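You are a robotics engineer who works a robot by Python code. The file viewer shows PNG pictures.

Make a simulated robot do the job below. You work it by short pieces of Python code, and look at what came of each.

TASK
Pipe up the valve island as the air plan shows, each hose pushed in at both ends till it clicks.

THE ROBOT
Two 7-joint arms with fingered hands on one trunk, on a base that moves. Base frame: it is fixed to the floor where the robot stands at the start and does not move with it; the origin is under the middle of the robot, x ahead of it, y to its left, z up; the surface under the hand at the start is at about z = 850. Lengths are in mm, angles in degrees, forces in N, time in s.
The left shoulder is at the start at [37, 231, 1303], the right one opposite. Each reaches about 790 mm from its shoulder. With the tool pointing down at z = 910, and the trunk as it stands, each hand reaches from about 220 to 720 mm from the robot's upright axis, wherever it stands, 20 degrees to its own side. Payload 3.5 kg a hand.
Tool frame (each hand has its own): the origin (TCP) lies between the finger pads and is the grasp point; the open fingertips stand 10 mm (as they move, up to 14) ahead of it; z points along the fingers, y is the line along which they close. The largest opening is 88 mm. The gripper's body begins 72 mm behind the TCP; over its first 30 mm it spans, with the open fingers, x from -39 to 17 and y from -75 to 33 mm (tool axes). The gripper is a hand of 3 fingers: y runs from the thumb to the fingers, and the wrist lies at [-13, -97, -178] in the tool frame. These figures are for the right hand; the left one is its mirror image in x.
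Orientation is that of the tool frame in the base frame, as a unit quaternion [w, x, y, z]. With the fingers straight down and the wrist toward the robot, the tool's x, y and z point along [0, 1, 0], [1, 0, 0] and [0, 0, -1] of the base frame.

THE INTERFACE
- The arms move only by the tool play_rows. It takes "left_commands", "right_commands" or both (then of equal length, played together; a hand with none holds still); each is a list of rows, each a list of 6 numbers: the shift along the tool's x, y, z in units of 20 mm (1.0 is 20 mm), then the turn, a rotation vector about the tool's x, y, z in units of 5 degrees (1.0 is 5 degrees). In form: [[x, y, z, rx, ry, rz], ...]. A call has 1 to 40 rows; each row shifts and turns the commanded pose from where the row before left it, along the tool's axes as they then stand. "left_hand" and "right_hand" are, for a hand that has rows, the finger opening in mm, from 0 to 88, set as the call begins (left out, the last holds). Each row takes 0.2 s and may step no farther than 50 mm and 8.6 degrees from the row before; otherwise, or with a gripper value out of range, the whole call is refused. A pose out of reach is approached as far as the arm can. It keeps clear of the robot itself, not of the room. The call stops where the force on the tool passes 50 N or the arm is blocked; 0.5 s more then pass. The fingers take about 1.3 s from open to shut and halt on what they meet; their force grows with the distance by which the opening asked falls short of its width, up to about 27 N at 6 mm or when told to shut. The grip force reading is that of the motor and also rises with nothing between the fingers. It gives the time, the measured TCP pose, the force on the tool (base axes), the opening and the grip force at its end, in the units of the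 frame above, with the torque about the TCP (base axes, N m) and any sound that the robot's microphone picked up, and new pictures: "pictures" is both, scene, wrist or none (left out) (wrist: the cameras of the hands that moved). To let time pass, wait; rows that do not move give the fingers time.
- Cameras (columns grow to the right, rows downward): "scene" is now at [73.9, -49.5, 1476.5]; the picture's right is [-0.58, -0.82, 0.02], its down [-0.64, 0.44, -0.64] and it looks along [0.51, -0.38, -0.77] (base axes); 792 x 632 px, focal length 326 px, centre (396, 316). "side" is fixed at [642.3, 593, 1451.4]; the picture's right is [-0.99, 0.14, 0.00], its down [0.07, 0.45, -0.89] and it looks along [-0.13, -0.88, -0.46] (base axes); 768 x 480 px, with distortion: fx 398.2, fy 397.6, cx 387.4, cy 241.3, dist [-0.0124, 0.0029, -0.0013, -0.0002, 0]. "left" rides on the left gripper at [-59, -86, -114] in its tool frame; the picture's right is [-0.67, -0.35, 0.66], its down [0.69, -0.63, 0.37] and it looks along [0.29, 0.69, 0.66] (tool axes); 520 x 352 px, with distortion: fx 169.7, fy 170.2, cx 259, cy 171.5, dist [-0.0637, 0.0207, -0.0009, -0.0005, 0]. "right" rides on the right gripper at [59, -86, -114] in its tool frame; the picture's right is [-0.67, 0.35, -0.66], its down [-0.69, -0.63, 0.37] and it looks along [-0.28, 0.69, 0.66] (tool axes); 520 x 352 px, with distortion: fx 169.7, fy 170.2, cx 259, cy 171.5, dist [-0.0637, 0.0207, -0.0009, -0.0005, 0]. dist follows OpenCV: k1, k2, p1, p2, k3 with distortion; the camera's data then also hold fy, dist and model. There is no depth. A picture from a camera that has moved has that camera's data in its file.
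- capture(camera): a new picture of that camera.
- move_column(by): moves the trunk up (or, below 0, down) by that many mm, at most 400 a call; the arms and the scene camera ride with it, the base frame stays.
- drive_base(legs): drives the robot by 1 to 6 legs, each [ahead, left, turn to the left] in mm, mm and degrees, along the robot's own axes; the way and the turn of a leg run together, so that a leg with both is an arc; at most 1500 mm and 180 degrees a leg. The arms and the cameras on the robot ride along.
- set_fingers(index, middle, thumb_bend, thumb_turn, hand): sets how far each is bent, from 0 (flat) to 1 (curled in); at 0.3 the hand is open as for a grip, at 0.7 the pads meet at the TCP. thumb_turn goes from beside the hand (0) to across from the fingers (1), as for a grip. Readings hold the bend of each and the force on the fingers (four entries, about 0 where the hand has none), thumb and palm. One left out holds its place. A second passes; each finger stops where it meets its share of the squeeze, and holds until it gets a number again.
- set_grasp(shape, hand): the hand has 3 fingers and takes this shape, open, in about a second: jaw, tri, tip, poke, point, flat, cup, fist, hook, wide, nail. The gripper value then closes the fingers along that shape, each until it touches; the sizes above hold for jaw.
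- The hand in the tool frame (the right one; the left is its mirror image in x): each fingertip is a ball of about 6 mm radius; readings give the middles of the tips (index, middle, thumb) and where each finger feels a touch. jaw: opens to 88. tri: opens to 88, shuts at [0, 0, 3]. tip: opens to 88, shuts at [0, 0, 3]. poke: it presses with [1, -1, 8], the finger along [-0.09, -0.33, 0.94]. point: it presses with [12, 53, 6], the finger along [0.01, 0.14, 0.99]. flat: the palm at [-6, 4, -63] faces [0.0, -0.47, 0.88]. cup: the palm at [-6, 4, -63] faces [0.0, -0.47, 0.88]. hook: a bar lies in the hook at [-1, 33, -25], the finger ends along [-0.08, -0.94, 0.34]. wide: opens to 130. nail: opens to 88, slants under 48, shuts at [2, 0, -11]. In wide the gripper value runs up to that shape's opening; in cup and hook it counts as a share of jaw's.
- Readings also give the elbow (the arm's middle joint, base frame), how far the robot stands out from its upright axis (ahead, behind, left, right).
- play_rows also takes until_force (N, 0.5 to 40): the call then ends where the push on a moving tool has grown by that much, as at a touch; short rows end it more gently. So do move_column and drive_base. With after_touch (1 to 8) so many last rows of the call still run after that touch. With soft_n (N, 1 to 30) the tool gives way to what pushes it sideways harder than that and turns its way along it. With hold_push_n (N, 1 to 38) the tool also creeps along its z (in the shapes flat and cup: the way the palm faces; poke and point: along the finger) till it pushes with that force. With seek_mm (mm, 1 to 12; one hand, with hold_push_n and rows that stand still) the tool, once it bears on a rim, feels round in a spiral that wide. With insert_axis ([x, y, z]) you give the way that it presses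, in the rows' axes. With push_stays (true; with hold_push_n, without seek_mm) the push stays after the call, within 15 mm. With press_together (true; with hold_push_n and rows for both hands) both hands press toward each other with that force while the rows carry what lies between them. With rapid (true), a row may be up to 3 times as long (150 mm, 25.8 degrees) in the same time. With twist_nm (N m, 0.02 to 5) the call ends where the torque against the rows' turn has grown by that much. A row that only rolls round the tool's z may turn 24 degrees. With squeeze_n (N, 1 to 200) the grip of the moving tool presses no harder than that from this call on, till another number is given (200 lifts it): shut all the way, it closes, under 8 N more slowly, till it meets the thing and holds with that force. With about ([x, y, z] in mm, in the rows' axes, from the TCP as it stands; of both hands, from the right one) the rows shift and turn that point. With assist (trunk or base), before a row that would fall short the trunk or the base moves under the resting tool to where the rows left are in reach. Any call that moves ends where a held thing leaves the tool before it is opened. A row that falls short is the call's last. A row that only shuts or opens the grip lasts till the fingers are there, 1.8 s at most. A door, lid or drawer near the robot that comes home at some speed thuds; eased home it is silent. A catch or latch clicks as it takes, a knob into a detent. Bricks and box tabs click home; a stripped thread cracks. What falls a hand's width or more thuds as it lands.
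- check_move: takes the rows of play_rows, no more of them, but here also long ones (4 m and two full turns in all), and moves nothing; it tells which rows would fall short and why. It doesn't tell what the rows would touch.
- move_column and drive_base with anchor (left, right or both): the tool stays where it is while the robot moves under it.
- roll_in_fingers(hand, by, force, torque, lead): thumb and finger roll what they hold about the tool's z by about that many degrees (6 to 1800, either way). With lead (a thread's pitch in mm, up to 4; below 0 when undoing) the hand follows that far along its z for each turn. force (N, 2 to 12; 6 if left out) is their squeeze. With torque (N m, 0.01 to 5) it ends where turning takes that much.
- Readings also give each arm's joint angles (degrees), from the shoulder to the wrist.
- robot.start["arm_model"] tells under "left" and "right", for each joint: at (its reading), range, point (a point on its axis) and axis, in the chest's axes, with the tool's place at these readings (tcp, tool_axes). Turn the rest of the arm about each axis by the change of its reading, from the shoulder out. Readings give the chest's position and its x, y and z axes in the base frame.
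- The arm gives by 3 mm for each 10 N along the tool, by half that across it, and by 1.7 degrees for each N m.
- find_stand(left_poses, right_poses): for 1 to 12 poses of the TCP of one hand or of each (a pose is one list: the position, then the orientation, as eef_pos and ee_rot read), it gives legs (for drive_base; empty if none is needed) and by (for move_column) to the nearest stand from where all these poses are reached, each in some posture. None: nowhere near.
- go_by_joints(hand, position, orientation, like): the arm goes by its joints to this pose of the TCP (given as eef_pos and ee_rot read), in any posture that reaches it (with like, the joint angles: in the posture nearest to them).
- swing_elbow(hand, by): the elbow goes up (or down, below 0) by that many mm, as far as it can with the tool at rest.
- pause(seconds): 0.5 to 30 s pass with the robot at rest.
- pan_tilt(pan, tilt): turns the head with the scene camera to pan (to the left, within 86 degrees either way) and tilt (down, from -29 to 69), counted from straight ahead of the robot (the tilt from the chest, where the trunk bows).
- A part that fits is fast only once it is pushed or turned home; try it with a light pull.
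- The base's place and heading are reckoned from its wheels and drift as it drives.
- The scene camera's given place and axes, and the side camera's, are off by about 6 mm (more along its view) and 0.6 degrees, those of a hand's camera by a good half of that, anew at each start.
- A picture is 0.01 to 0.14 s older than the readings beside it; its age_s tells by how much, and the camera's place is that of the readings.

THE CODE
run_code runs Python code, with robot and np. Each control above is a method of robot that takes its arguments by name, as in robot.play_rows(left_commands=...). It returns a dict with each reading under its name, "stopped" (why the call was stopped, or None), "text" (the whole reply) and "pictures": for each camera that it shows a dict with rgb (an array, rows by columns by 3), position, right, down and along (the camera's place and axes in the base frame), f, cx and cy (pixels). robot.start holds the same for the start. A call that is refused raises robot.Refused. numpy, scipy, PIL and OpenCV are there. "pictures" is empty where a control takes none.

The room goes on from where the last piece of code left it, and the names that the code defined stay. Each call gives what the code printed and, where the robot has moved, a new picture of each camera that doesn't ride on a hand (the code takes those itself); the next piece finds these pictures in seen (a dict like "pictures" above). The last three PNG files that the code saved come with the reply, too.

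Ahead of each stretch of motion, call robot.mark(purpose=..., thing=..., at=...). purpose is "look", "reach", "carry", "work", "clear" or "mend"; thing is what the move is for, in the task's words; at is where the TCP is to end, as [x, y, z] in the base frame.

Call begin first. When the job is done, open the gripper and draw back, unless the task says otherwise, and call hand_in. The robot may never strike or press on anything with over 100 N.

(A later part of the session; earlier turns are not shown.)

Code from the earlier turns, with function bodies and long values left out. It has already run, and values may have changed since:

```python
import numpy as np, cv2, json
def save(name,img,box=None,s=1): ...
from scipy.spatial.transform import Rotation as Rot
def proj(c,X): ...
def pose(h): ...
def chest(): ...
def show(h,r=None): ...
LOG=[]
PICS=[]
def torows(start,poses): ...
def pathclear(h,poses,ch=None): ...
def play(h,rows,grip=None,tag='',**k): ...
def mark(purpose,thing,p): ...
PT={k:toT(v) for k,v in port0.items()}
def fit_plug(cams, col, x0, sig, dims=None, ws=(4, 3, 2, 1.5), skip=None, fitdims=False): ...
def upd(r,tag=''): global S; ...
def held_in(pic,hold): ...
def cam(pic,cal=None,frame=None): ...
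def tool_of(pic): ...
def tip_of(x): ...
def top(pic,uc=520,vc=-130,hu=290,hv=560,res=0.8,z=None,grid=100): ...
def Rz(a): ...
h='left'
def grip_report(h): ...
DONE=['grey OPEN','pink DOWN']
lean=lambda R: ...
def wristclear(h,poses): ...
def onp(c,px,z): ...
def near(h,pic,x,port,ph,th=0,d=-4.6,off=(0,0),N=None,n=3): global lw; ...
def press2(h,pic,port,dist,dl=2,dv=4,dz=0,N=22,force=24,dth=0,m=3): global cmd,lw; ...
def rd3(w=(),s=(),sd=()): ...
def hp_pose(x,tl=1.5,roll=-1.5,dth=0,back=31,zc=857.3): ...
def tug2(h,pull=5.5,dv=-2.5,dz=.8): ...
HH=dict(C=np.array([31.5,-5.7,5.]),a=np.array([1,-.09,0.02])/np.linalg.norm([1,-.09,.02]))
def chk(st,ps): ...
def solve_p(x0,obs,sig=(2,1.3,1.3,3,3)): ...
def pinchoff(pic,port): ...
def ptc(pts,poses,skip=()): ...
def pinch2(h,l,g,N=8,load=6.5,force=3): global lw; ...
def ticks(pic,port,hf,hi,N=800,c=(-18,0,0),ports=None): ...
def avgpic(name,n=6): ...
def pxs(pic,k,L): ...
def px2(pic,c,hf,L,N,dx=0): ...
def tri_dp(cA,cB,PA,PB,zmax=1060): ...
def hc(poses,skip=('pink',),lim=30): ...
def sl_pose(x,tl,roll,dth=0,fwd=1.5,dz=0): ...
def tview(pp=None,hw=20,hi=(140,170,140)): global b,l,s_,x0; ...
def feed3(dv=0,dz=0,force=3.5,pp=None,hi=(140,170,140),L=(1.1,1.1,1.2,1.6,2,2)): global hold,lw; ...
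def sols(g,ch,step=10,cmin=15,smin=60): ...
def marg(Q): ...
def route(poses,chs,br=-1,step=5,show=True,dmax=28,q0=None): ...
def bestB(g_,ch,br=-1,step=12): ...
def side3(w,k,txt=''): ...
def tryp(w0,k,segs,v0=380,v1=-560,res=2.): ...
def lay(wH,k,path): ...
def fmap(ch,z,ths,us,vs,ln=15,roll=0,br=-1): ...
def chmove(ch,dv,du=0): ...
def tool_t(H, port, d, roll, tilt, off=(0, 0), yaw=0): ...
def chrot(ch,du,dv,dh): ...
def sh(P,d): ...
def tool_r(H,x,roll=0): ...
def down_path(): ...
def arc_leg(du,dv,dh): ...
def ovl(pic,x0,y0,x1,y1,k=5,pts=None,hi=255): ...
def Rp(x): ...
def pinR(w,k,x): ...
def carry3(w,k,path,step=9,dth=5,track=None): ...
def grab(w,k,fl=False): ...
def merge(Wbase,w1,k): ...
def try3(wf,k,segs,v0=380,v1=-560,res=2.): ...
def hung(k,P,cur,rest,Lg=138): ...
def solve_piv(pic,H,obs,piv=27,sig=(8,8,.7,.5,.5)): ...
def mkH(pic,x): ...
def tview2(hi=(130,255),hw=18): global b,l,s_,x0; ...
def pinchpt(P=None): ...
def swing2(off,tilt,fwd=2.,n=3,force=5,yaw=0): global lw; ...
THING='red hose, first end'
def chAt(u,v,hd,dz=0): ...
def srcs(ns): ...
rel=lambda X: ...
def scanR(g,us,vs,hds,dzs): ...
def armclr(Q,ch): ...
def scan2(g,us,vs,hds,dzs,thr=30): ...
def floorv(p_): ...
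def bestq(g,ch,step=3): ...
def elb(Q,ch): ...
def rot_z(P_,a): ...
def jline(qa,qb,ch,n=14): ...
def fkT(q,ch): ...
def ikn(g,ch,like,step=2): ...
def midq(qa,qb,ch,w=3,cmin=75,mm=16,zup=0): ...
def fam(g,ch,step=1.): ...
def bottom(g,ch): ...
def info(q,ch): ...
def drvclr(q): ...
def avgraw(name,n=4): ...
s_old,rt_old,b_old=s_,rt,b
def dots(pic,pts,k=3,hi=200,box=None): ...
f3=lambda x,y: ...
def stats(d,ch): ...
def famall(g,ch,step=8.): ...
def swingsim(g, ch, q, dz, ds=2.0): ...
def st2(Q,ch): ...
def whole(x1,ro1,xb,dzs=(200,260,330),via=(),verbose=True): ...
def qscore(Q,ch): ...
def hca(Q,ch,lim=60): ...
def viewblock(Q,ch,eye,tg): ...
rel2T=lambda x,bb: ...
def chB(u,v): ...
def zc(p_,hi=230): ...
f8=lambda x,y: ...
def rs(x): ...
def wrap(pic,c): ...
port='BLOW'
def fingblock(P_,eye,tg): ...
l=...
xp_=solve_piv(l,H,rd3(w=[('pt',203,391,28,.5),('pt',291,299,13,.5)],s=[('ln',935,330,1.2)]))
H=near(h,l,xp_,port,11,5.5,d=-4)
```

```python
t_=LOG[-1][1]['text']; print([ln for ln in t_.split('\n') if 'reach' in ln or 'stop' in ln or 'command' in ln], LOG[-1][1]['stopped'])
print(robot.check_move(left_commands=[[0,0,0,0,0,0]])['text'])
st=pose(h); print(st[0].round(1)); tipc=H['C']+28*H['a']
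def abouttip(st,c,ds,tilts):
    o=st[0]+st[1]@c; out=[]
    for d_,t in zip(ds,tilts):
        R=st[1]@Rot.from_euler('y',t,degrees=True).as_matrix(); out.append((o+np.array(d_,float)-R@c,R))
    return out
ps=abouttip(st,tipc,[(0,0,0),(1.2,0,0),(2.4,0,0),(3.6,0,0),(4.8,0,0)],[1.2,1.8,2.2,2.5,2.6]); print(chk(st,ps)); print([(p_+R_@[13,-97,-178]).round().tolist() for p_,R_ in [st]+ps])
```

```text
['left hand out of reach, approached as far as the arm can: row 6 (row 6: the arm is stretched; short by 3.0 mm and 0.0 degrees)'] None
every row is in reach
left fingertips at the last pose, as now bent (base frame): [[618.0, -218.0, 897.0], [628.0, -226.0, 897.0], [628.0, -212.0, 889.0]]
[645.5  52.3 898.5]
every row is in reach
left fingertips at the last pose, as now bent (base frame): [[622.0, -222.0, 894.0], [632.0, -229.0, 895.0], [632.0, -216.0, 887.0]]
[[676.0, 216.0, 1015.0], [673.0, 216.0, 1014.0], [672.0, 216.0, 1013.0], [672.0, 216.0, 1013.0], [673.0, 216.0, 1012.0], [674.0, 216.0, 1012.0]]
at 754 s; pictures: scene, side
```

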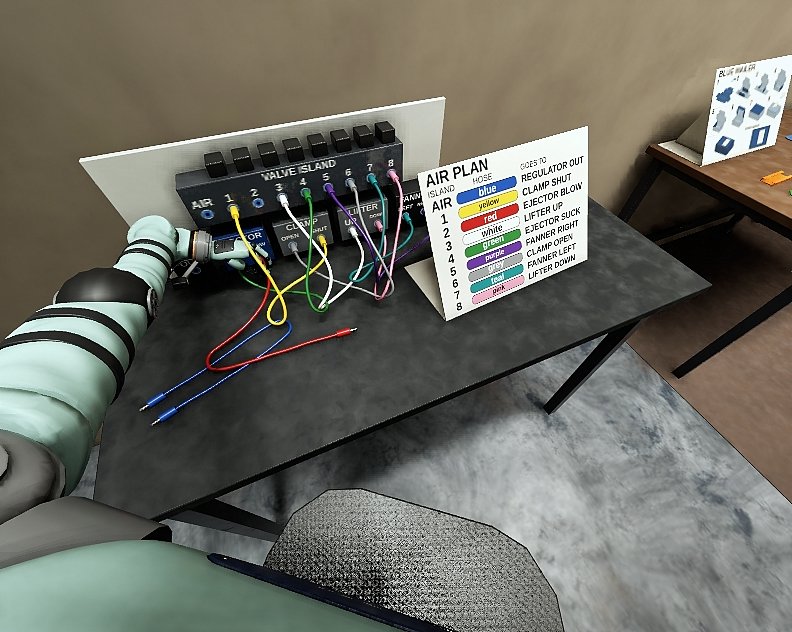

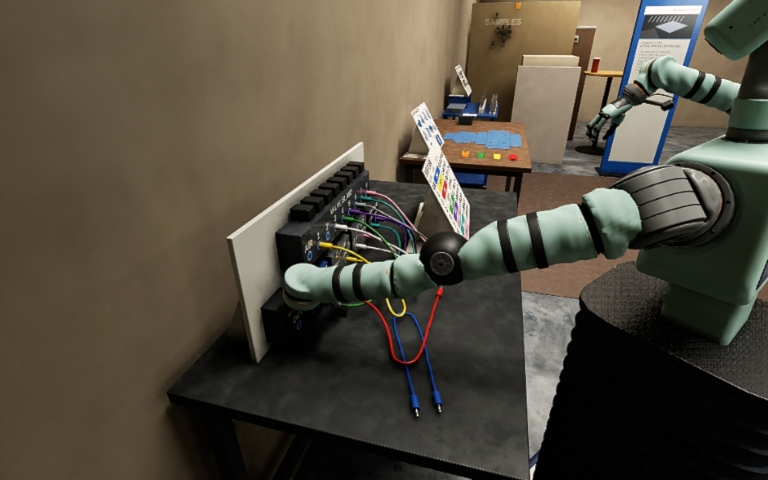

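```python
ps=abouttip(st,tipc,[(0.4,0,0),(1.5,0,0),(2.6,0,0),(3.7,0,0),(4.8,0,0)],[.8,1.2,1.5,1.8,2.0]); t_=chk(st,ps); print(t_[:40])
if t_.startswith('every'):
    r=play(h,torows(st,ps),until_force=3.5,pictures='wrist'); lw=wrap(r['pictures'][h],h); grip_report(h); tview(['BLOW'],hi=(140,190,140)); o=pinchoff(l,port)
```

```text
every row is in reach
left fingertips at
left T [648.7  51.5 896.9] q [  48.   41.   28.   19.  108. -109.  -76.] elbow [ 398.  215. 1102.] F [-3.7 -0.1 -0.9] w 0.0 gf 7.6 t 755.7
  STOPPED stopped in row 5 (left hand): the force on the tool changed by as much as was asked; the commanded pose now lies on the row's line, as far along as the tool got
   {"left joints allow a turn about the tool's z of": [0.0, -220.0], 'stopped in row 5 (left hand)': "the force on the tool changed by as much as was asked; the commanded pose now lies on the row's line, as far along as the tool got"}
  F [0.0, 0.0, 0.1] tips [[-4.6, 1.9, 3.3], [9.2, 0.9, 4.3], [-0.9, -12.8, 5.4]] touch-tip [None, None, None]
model tip [ 3.4  0.3 -0.3] [ 6.6 12.5]
pinch-port [-57.6  -2.5 -12.7] axis in tool [ 1.  -0.2  0. ]
at 756 s; pictures: scene, side, b.png
```

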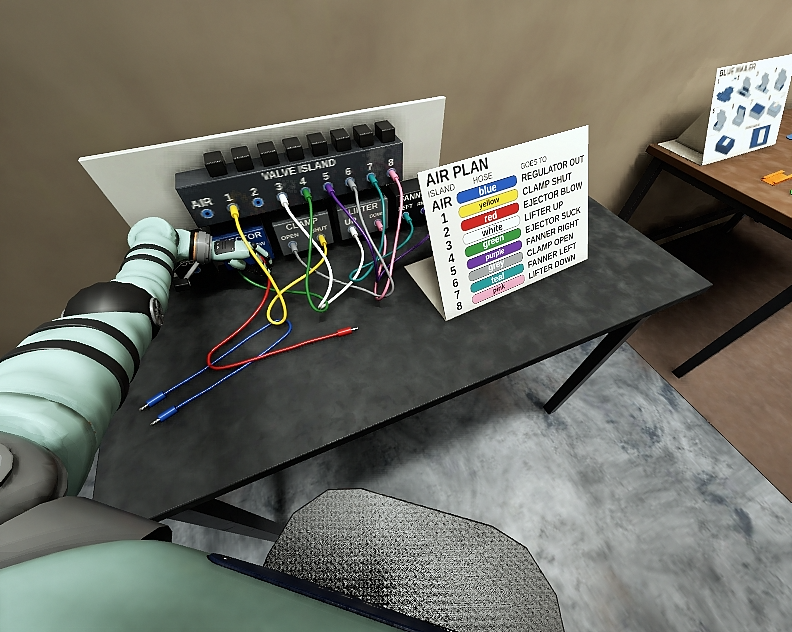

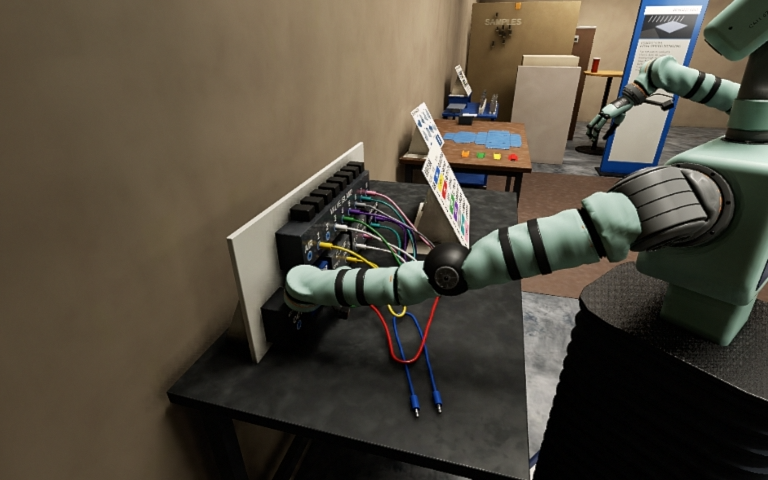

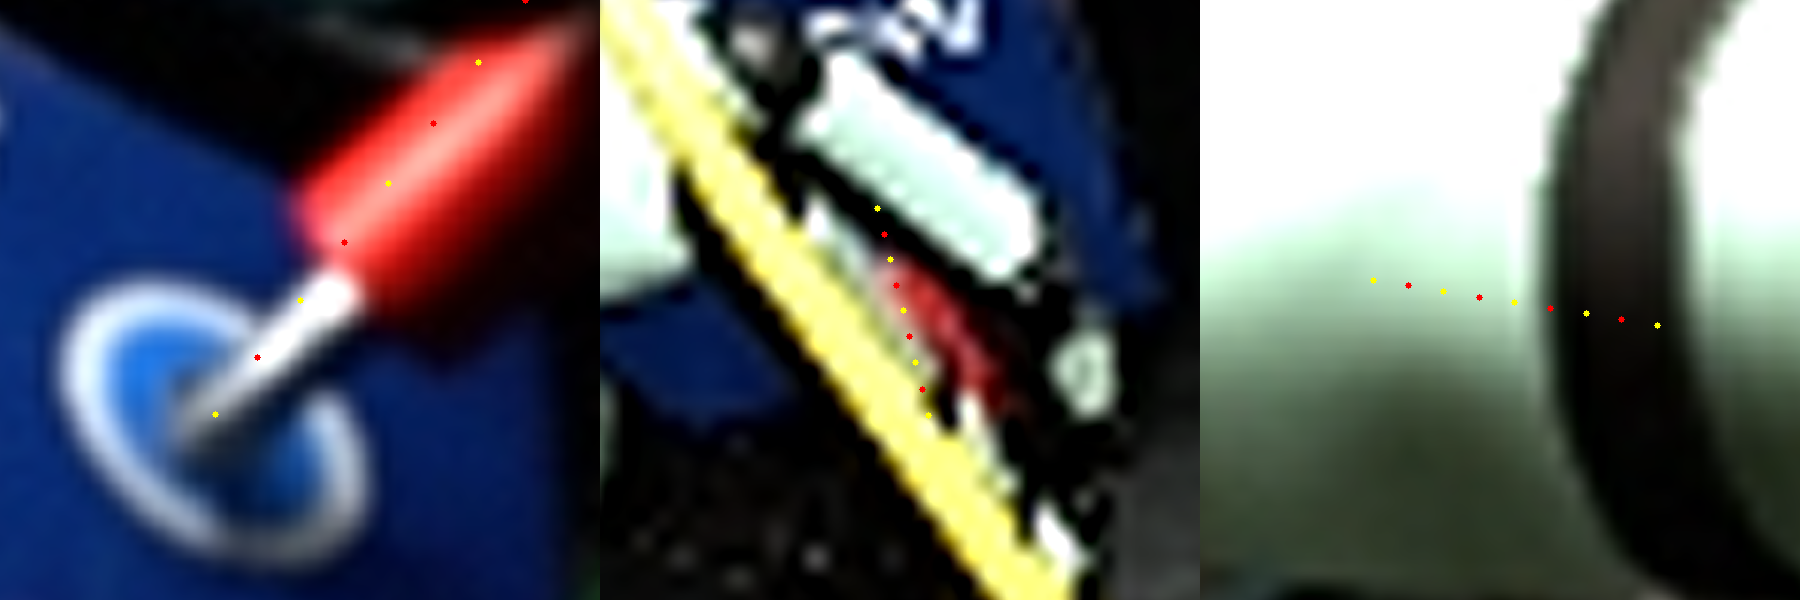

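```python
lefts=[p_ for p_ in PICS if isinstance(p_,dict) and p_.get('cam')=='left'][-4:]; la=avgraw('left',8)
def zoomw(p_,C,hw=13,N=450,hi=150,gam=.7):
    c=cam(p_); q=proj(c,np.array(C,float))[0]; s=np.linalg.norm(C-c['position'])/c['f']; r_=hw/s
    M=np.array([[2*r_/N,0,q[0]-r_],[0,2*r_/N,q[1]-r_]]); im=cv2.warpAffine(c['rgb'],M,(N,N),flags=cv2.INTER_LANCZOS4|cv2.WARP_INVERSE_MAP)
    return (np.clip(im/hi,0,1)**gam*255).astype(np.uint8),(lambda X:(proj(c,X)-(q-r_))*N/(2*r_))
ims=[]
for p_ in lefts[:3]+[la]:
    im,f=zoomw(p_,PT[port]+[-6,0,0],hw=15); ims.append(im); print(round(p_['S']['t'],1),list(p_.get('obs',[])),(f(np.array([PT[port]+d_ for d_ in ([-1,0,0],[0,1,0],[0,0,1])]))-f(PT[port])).round(1).tolist(),f(PT[port]).round())
save('a.png',np.hstack(ims))
```

```text
751.7 ['BLOW'] [[9.0, -11.4], [-1.6, 12.5], [-14.3, -6.9]] [[170. 294.]]
752.6 ['2', 'BLOW'] [[9.0, -11.4], [-1.3, 11.9], [-14.0, -6.9]] [[170. 294.]]
754.0 ['2', 'BLOW'] [[9.0, -11.3], [-1.1, 11.5], [-13.8, -7.0]] [[171. 294.]]
755.7 [] [[8.5, -11.4], [-1.3, 11.3], [-14.0, -6.8]] [[174. 294.]]
at 756 s; pictures: a.png
```

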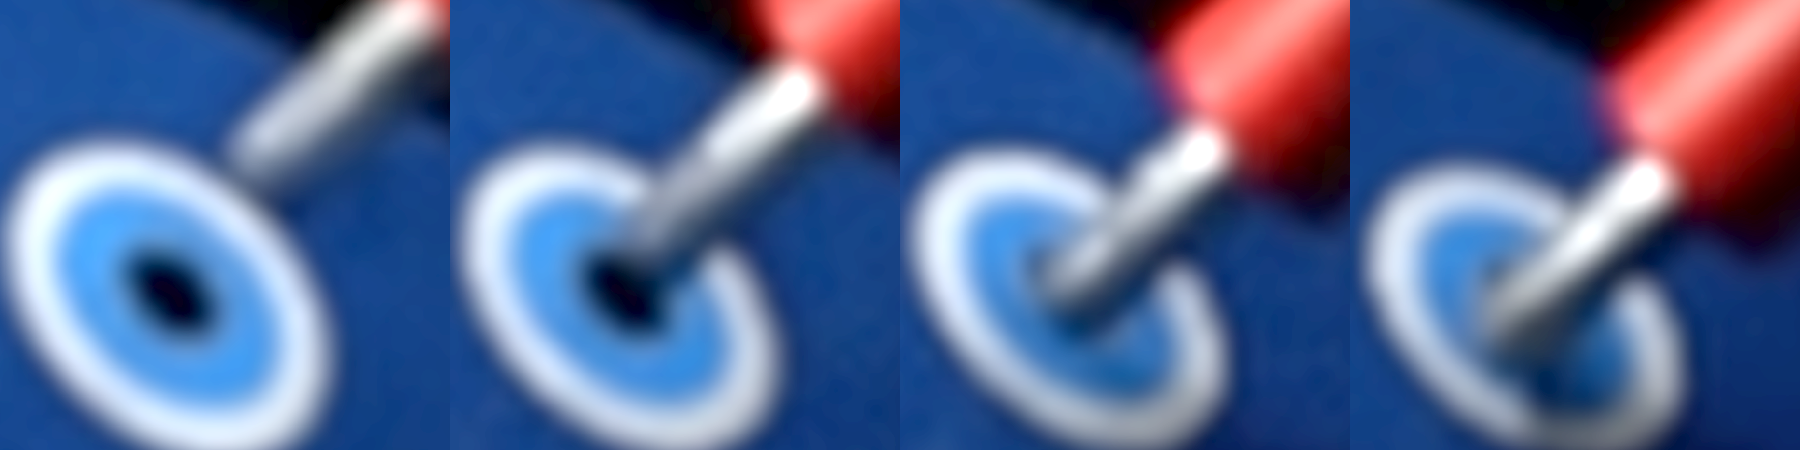

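```python
st=pose(h); ps=abouttip(st,tipc,[(-2.5,-.3,0),(-4.5,-2.3,-.6)],[0,-1.]); mark('mend',THING,ps[-1][0]); r=play(h,torows(st,ps))
r=upd(robot.move_column(by=-40,anchor='left')); show(h,r)
l=avgpic('left',6); s_=avgpic('scene',2); print(list(l['obs']),list(s_['obs']),np.round(s_['e'],1)); x0=held_in(l,H); print('model tip',(tip_of(x0)-PT[port]).round(1))
im,f=zoomw(l,PT[port]+[-9,0,0],hw=18,N=800); print(f(np.array([PT[port]+[d_,0,0] for d_ in (0,-5,-10,-15,-20)])).round().tolist())
for d_ in range(0,-26,-5): cv2.circle(im,tuple(f(PT[port]+[d_,0,0])[0].astype(int)),3,(255,255,0),-1)
save('a.png',im)
```

```text
left T [644.5  51.1 897.7] q [  46.   40.   28.   23.  109. -110.  -72.] elbow [ 393.  215. 1093.] F [0.2 1.3 0.7] w 0.0 gf 8.1 t 756.6
   {"left joints allow a turn about the tool's z of": [0.0, -220.0]}
left T [644.5  50.8 898.9] q [  40.   39.   27.   44.  117. -115.  -56.] elbow [ 382.  228. 1025.] F [0.  0.7 0. ] w 0.0 gf 8.0 t 757.9
['2', 'BLOW'] ['AIR', '2'] [-0.  0. -0.  0. -0. -0.]
model tip [-0.6 -2.3  0.4]
[[283.0, 552.0], [347.0, 468.0], [413.0, 383.0], [480.0, 296.0], [548.0, 208.0]]
at 758 s; pictures: scene, side, a.png
```

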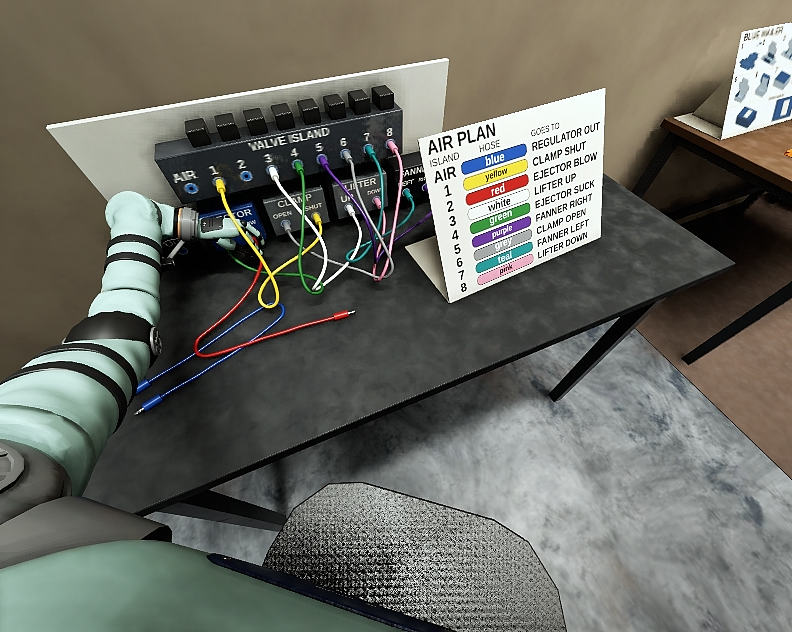

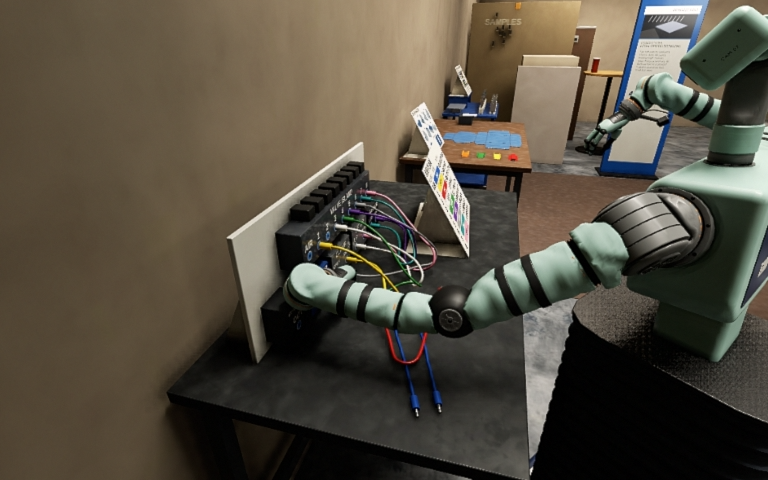

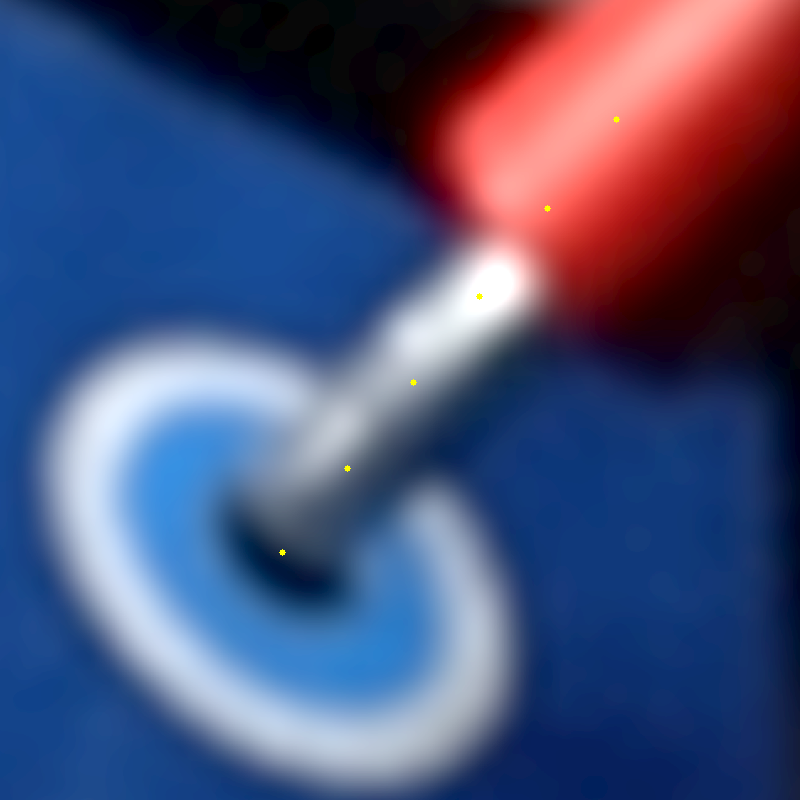

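```python
mark('work',THING,pose(h)[0]+[20,0,0]); feed3(0,0,pp=['BLOW'],hi=(140,190,140),L=(1.0,1.0,1.0,1.2,1.5,1.8)); o=pinchoff(l,port)
la=avgraw('left',6); im,f=zoomw(la,PT[port]+[-9,0,0],hw=18,N=800); save('a.png',im); print(f(np.array([PT[port]+[d_,0,0] for d_ in (0,-5,-10,-15,-20)])).round().tolist())
```

```text
left T [649.4  50.  898.2] q [  42.   40.   27.   41.  117. -115.  -57.] elbow [ 392.  227. 1030.] F [-0.8 -1.   0.1] w 0.0 gf 8.4 t 759.9
  STOPPED stopped in row 7 (left hand): the force on the tool changed by as much as was asked; the commanded pose now lies on the row's line, as far along as the tool got
   {"left joints allow a turn about the tool's z of": [10.0, -220.0], 'stopped in row 7 (left hand)': "the force on the tool changed by as much as was asked; the commanded pose now lies on the row's line, as far along as the tool got"}
  F [0.1, 0.0, 0.0] tips [[-4.6, 1.9, 3.3], [9.2, 0.9, 4.3], [-0.9, -12.8, 5.4]] touch-tip [None, None, None]
model tip [ 4.3 -2.7  0.2] [ 6.  11.6]
pinch-port [-56.9  -4.8 -11.2] axis in tool [ 1.  -0.2  0. ]
[[283.0, 552.0], [347.0, 468.0], [413.0, 383.0], [480.0, 297.0], [548.0, 209.0]]
at 760 s; pictures: scene, side, b.png, a.png
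```

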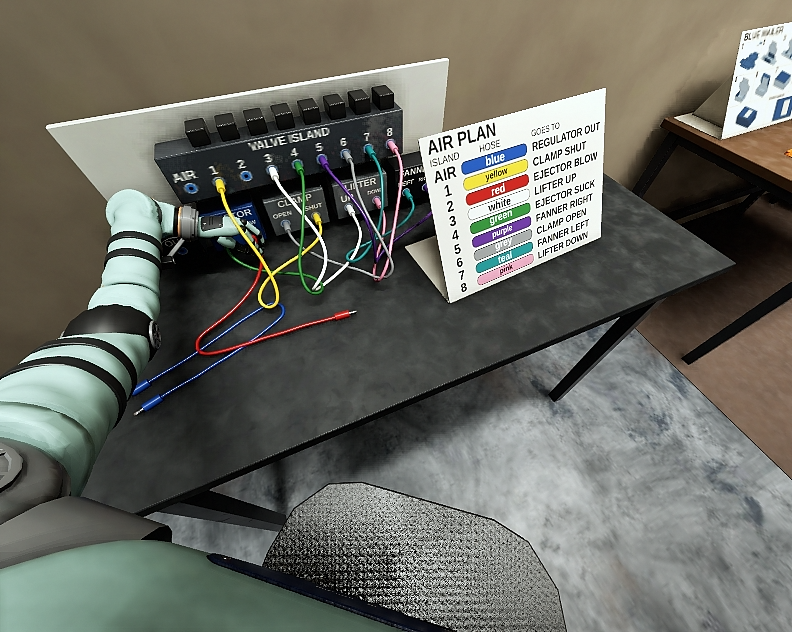

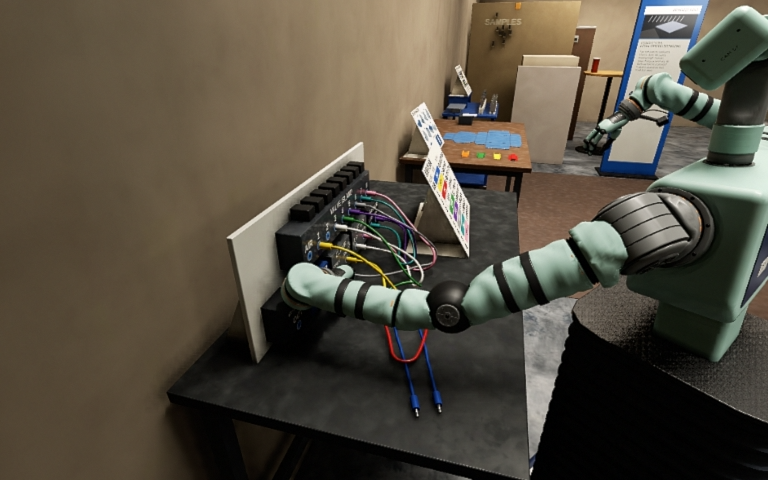

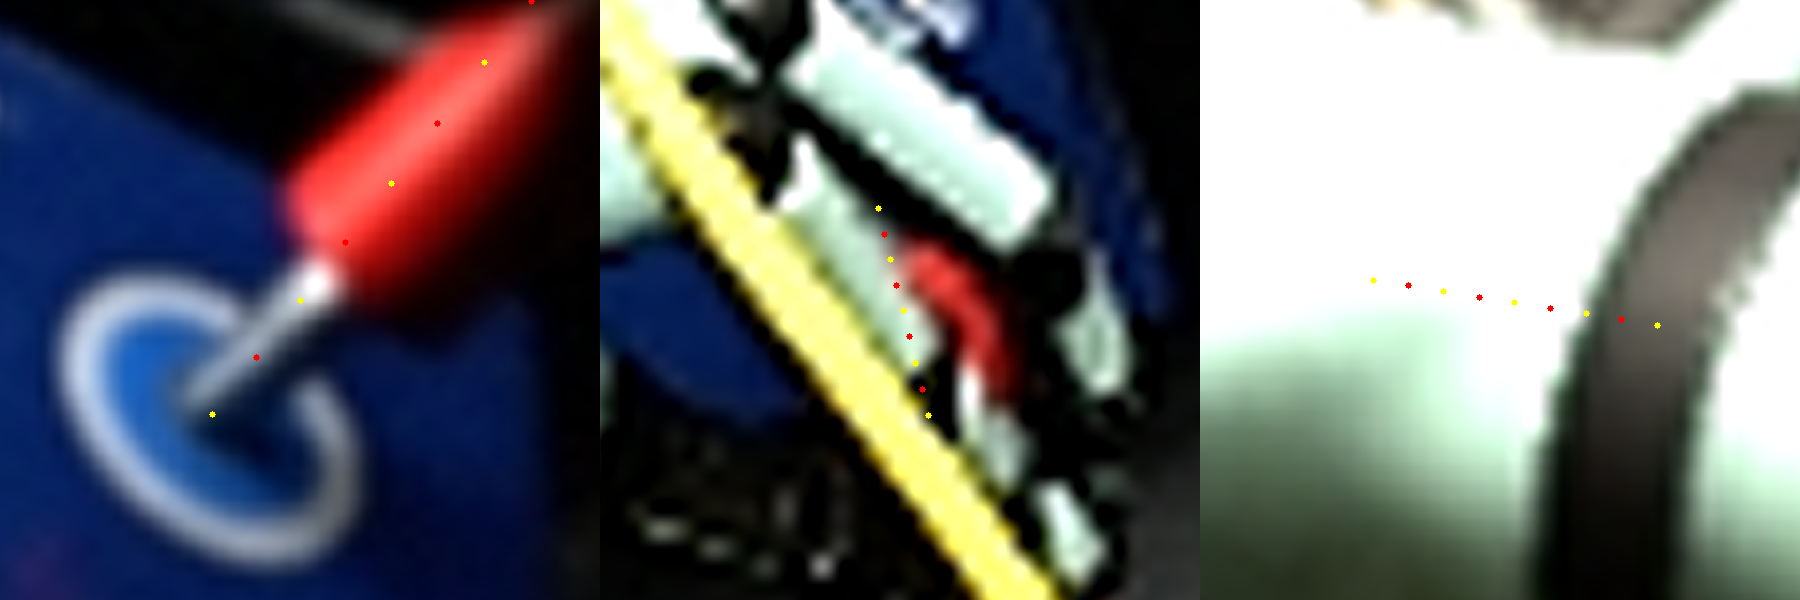

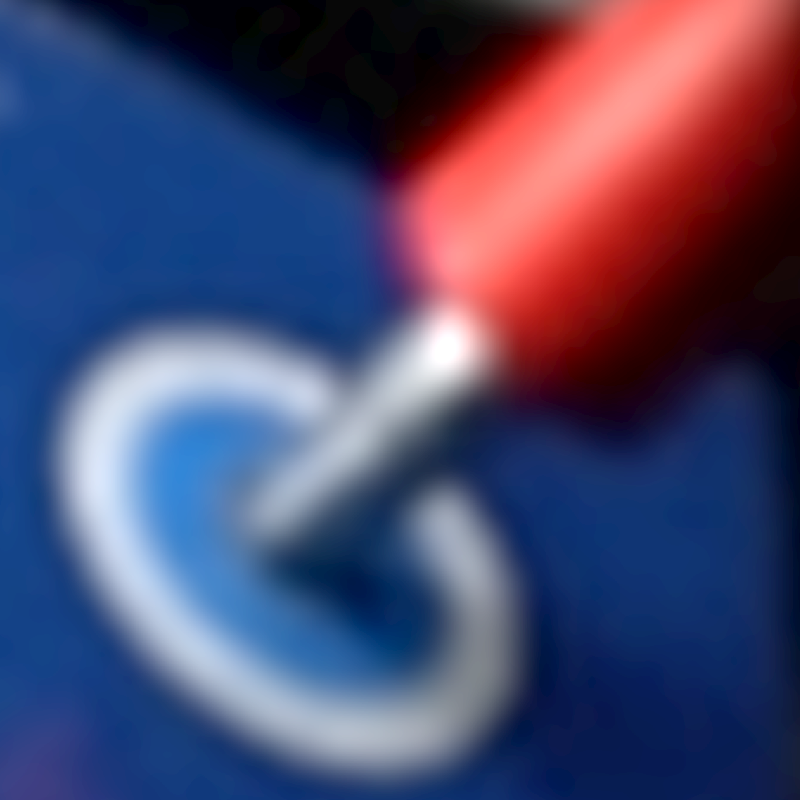

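```python
st,ps=swing2((4.3,9.0),8,fwd=2.2,n=4); print(pathclear(h,ps),chk(st,ps)[:30])
r=play(h,torows(st,ps),until_force=6,pictures='wrist'); lw=wrap(r['pictures'][h],h); grip_report(h); tview(['BLOW'],hw=24,hi=(140,190,140)); o=pinchoff(l,port); print(lean(pose(h)[1]))
```

```text
wrist 38.1 {'green': (6, 8), 'yellow': (26, 5)}
((10, 'island', 2), (20, 'island', 2)) every row is in reach
left fin
left T [650.   53.4 906. ] q [  35.   37.   30.   55.  114. -109.  -59.] elbow [ 369.  239. 1001.] F [-2.2 -0.4  0.2] w 0.0 gf 8.1 t 761.1
   {"left joints allow a turn about the tool's z of": [40.0, -240.0]}
  F [0.1, 0.0, 0.0] tips [[-4.6, 1.9, 3.3], [9.2, 0.9, 4.3], [-0.9, -12.8, 5.4]] touch-tip [None, None, None]
model tip [ 3.9  6.  16.2] [10.5 18.4]
pinch-port [-55.2  -0.5  -2.6] axis in tool [ 1.  -0.2  0.1]
8.751847143839493
at 761 s; pictures: scene, side, b.png
```

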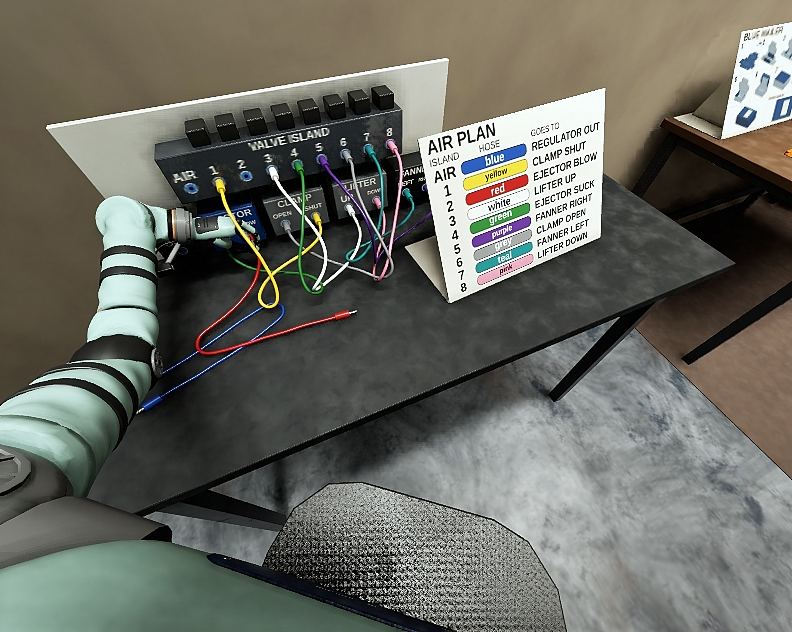

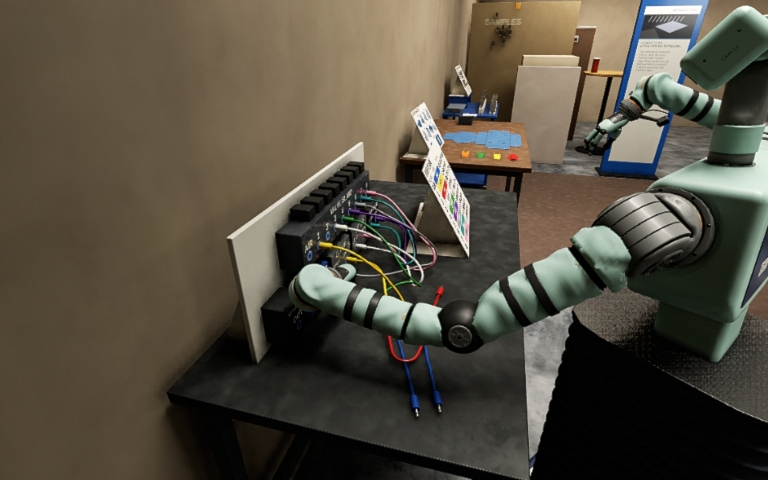

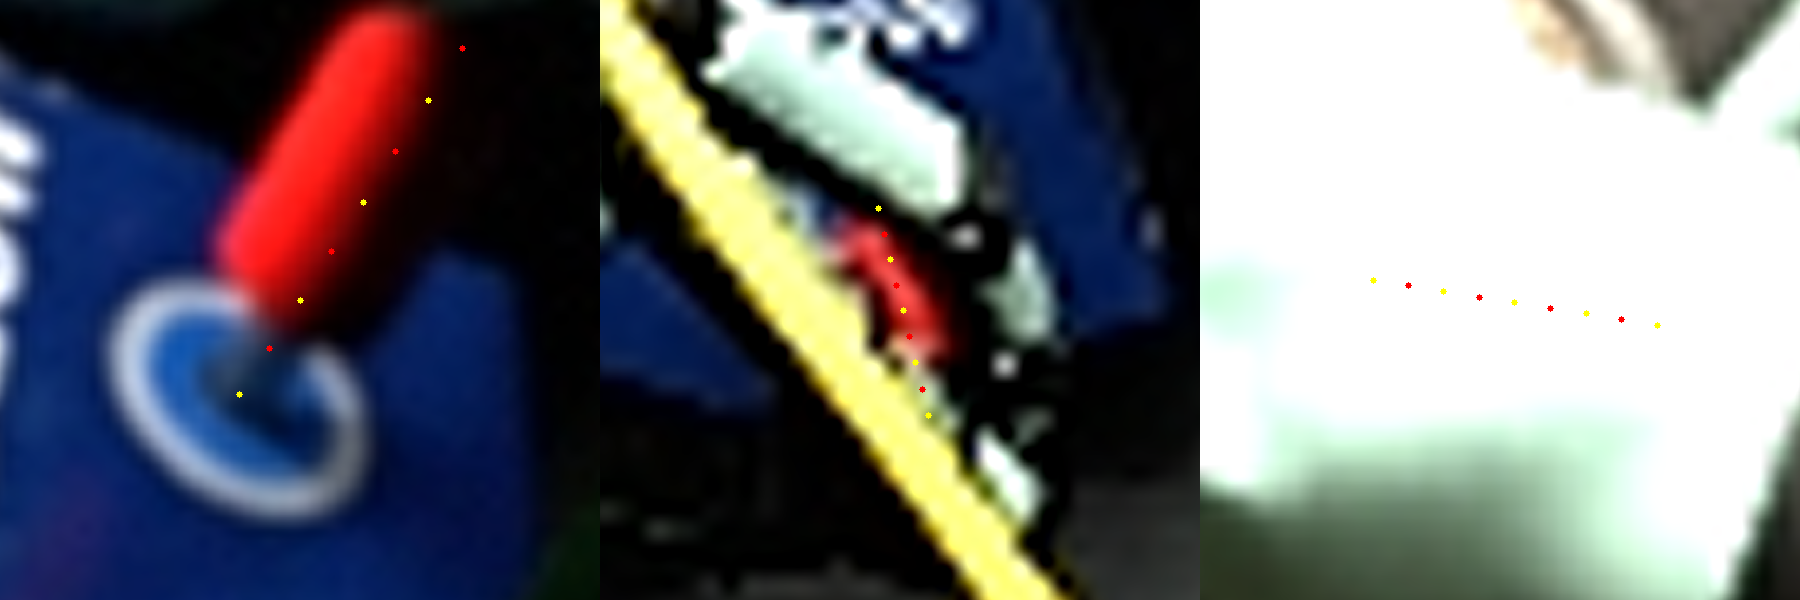

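```python
hd=press2(h,l,port,18,dl=1.5,dv=.8,dz=.5,N=27,force=20,m=2); tview(['BLOW'],hw=24,hi=(140,190,140))
```

```text
lean + 1.5 wrist 30.9 (5, 'island', 2)
left T [665.9  53.2 907.4] q [  39.   39.   30.   48.  113. -108.  -64.] elbow [ 380.  231. 1016.] F [-10.1  -0.8  -0.6] w 0.0 gf 26.6 t 762.8
   {'left_touch': [None, [12.3, -3.0, 5.1], None], "left joints allow a turn about the tool's z of": [20.0, -230.0], 'heard': 'snap'}
  F [0.0, 2.2, 0.0] tips [[-5.0, 0.4, 2.4], [10.3, -0.2, 3.7], [-1.6, -10.7, 3.8]] touch-tip [None, [2.0, -2.8, 1.4], None]
heard snap F [-10.1  -0.8  -0.6] M [ 43.  74. -10.] moved [15.  -0.5  0.7]
model tip [18.2  4.7 18.3] [10.1 19.9]
at 763 s; pictures: scene, side, b.png
```

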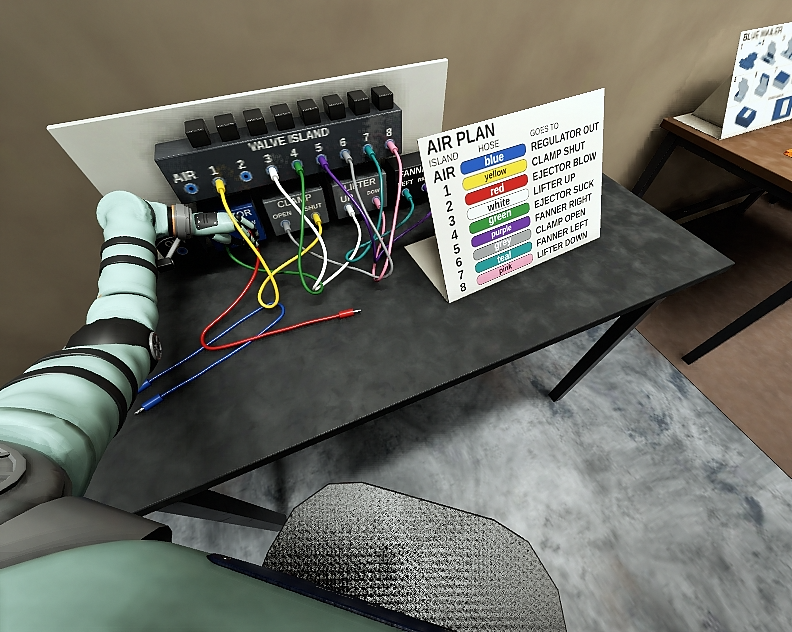

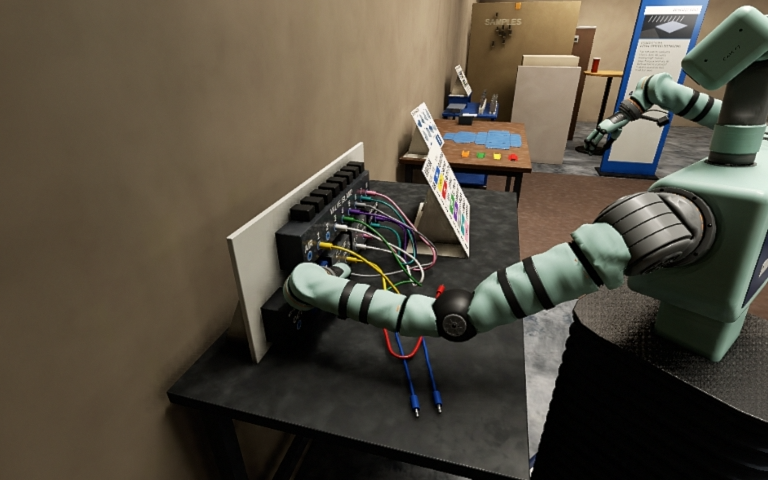

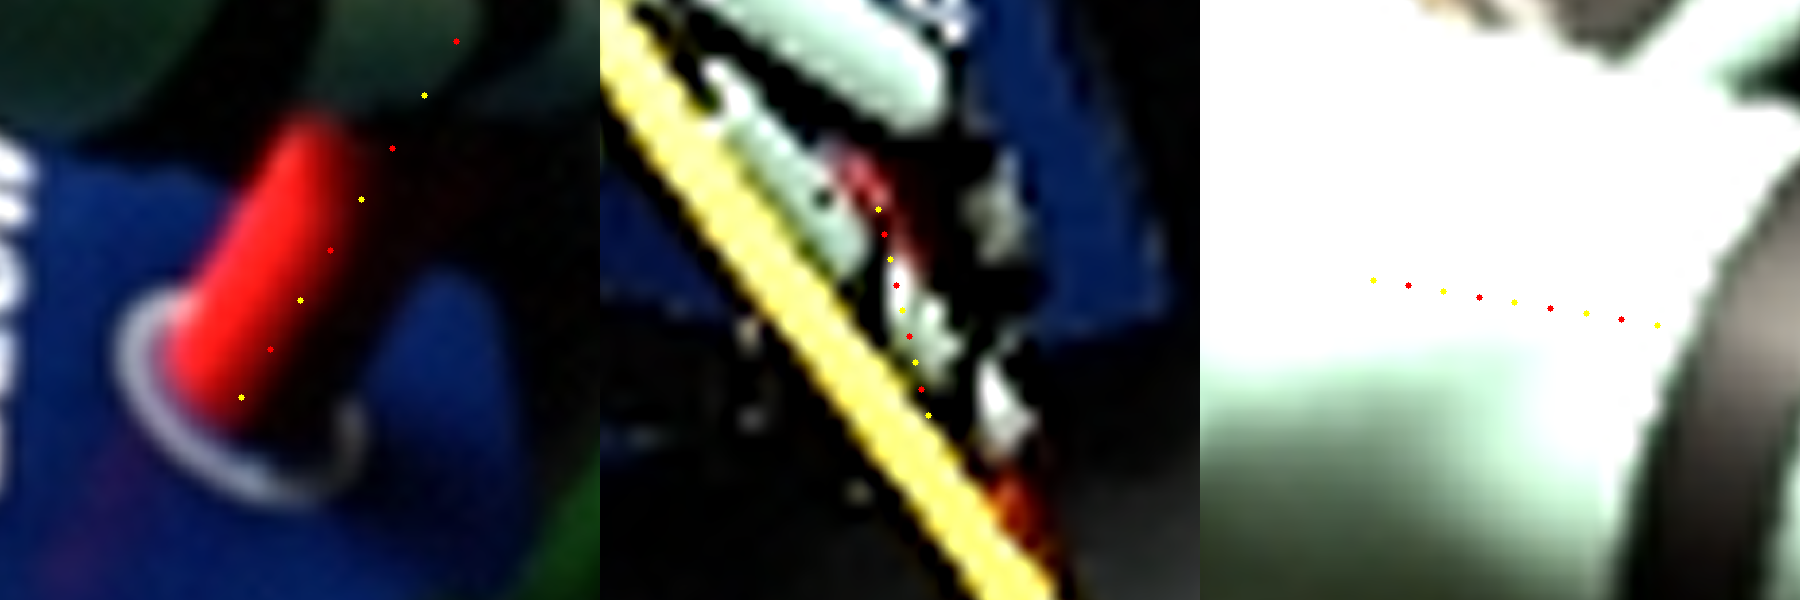

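```python
F=tug2(h,dv=-1.0,dz=.3); l=lw; s_=avgpic('scene',3); b=avgpic('side',2)
save('a.png',zoomw(l,PT[port]+[-10,0,0],hw=24,N=500)[0]); save('b.png',top(s_,uc=500,vc=-20,hu=220,hv=360,res=.6,z=857,grid=50))
```

```text
left T [658.9  54.5 907.8] q [  36.   38.   30.   53.  113. -108.  -61.] elbow [ 371.  237. 1005.] F [7.2 0.6 0.8] w 0.0 gf 27.0 t 763.8
   {'left_mean force': [5.26, -1.75, 0.88], 'right_mean force': [-0.29, 0.21, 0.02], "left joints allow a turn about the tool's z of": [40.0, -240.0]}
  pull [5.5 0.6 0.9] None
at 764 s; pictures: scene, side, a.png, b.png
```

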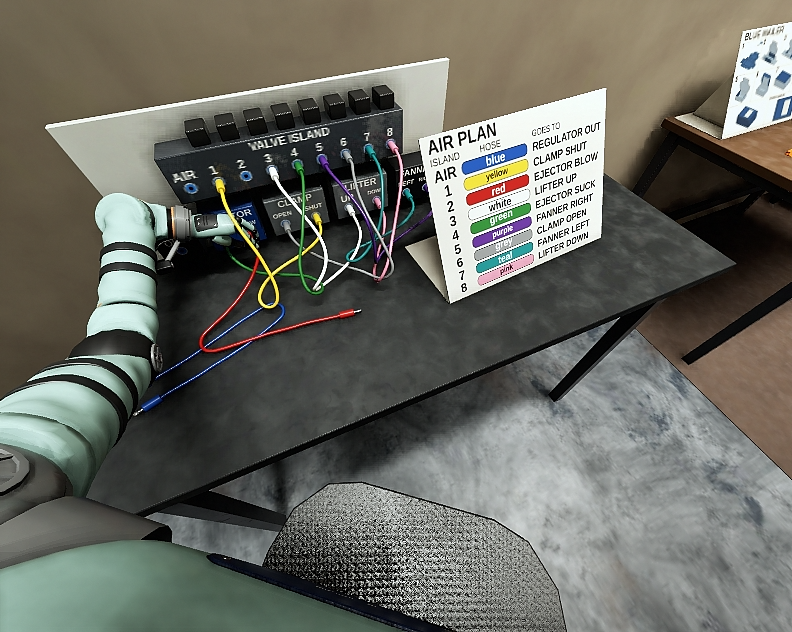

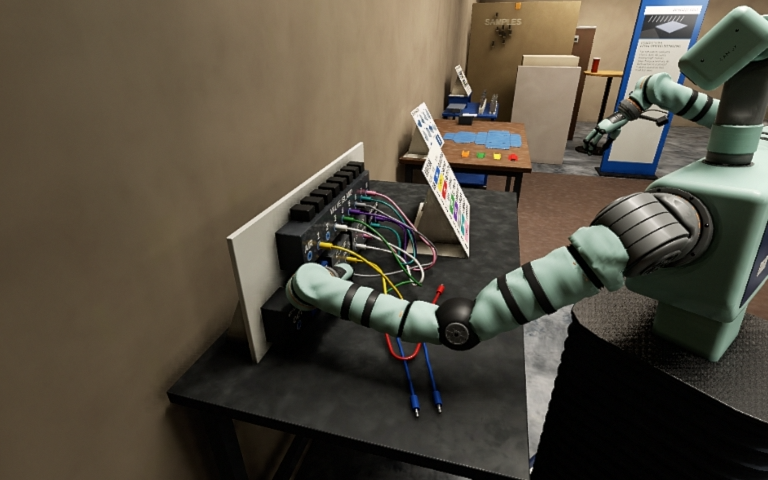

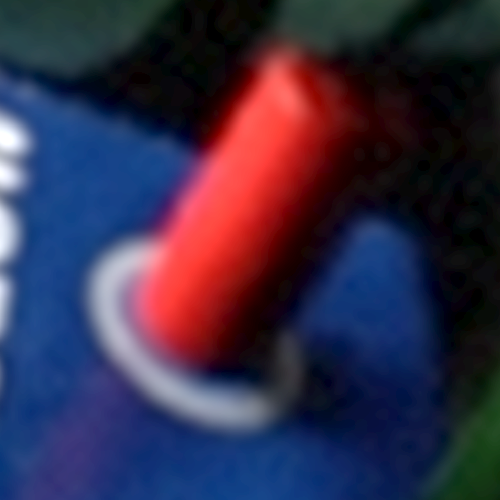

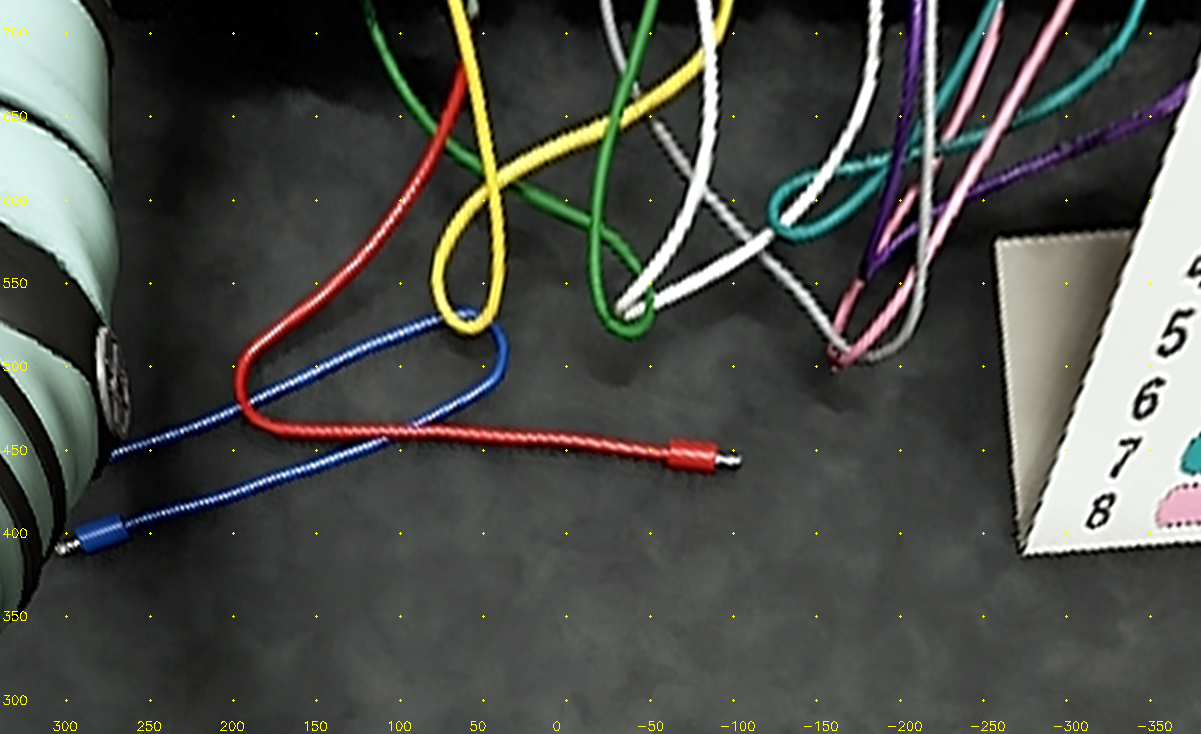

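```python
DONE.append('red BLOW'); THING='red hose, second end'
co,cn=cam(s_old),cam(s_)
print('old',onp(co,(946/2-.5,667/2-.5),853).round(),onp(co,(854/2-.5,554/2-.5),854).round(),onp(co,(1232/2-.5,542/2-.5),853).round(),onp(co,(901/2-.5,368/2-.5),1115).round())
print('new',onp(cn,(449.5,302),853).round(),onp(cn,(403,246),854).round(),onp(cn,(601,236),853).round(),onp(cn,(418.5,138),1115).round())
x2r=np.array(fit_plug([cam(s_)],'red',[447,-75,857.3,-96,0],(3,3,.05,4,.1))[:5]); print(x2r.round(1))
g2=hp_pose(x2r,2,roll=.5,dth=7); ch_=chest(); Q=famall(g2,ch_,8.); sc=qscore(Q,ch_)
for q,s1 in zip(Q,sc):
    if s1>0: print(q.round().astype(int).tolist(),int(s1),hca(q[None],ch_))
print(hc([g2],lim=30),hc([sh(g2,[0,0,22])],lim=30))
R0_=tool_r(dict(C=HH['C'],a=HH['a'],R=np.diag([1,-1,-1.])),(0,0,0,0,0))[1]
gp1=(np.array([466,-205,962.]),Rz(5)@R0_); gp2=sh(gp1,[7,-65,0]); print(pathclear(h,[gp1]),hc([gp1,gp2],lim=50,skip=()))
```

```text
old [ 400. -323.  853.] [ 587. -304.  854.] [ 430. -743.  853.] [ 548. -310. 1115.]
new [ 393. -277.  853.] [ 582. -256.  854.] [ 425. -699.  853.] [ 540. -264. 1115.]
[446.2 -77.  857.3 -96.   -0. ]
[81, 56, -99, 77, 160, -87, -97] 4 {}
[73, 56, -85, 77, 153, -94, -89] 10 {}
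[65, 55, -71, 77, 148, -102, -82] 15 {}
[57, 52, -57, 77, 144, -113, -74] 20 {}
[49, 45, -39, 77, 141, -128, -63] 23 {'green': 59, 'yellow': 56}
[89, -16, 113, 77, -24, -145, -132] 6 {}
[97, -12, 128, 77, -46, -129, -145] 11 {}
{'white': (-15, 7), 'green': (4, 7), 'yellow': (16, 9)} {'white': (-6, 7), 'green': (7, 8)}
((15, 'plan', 6), (15, 'plan', 6)) {'grey': (27, 13)}
at 764 s; pictures: none, as the robot has not moved
```

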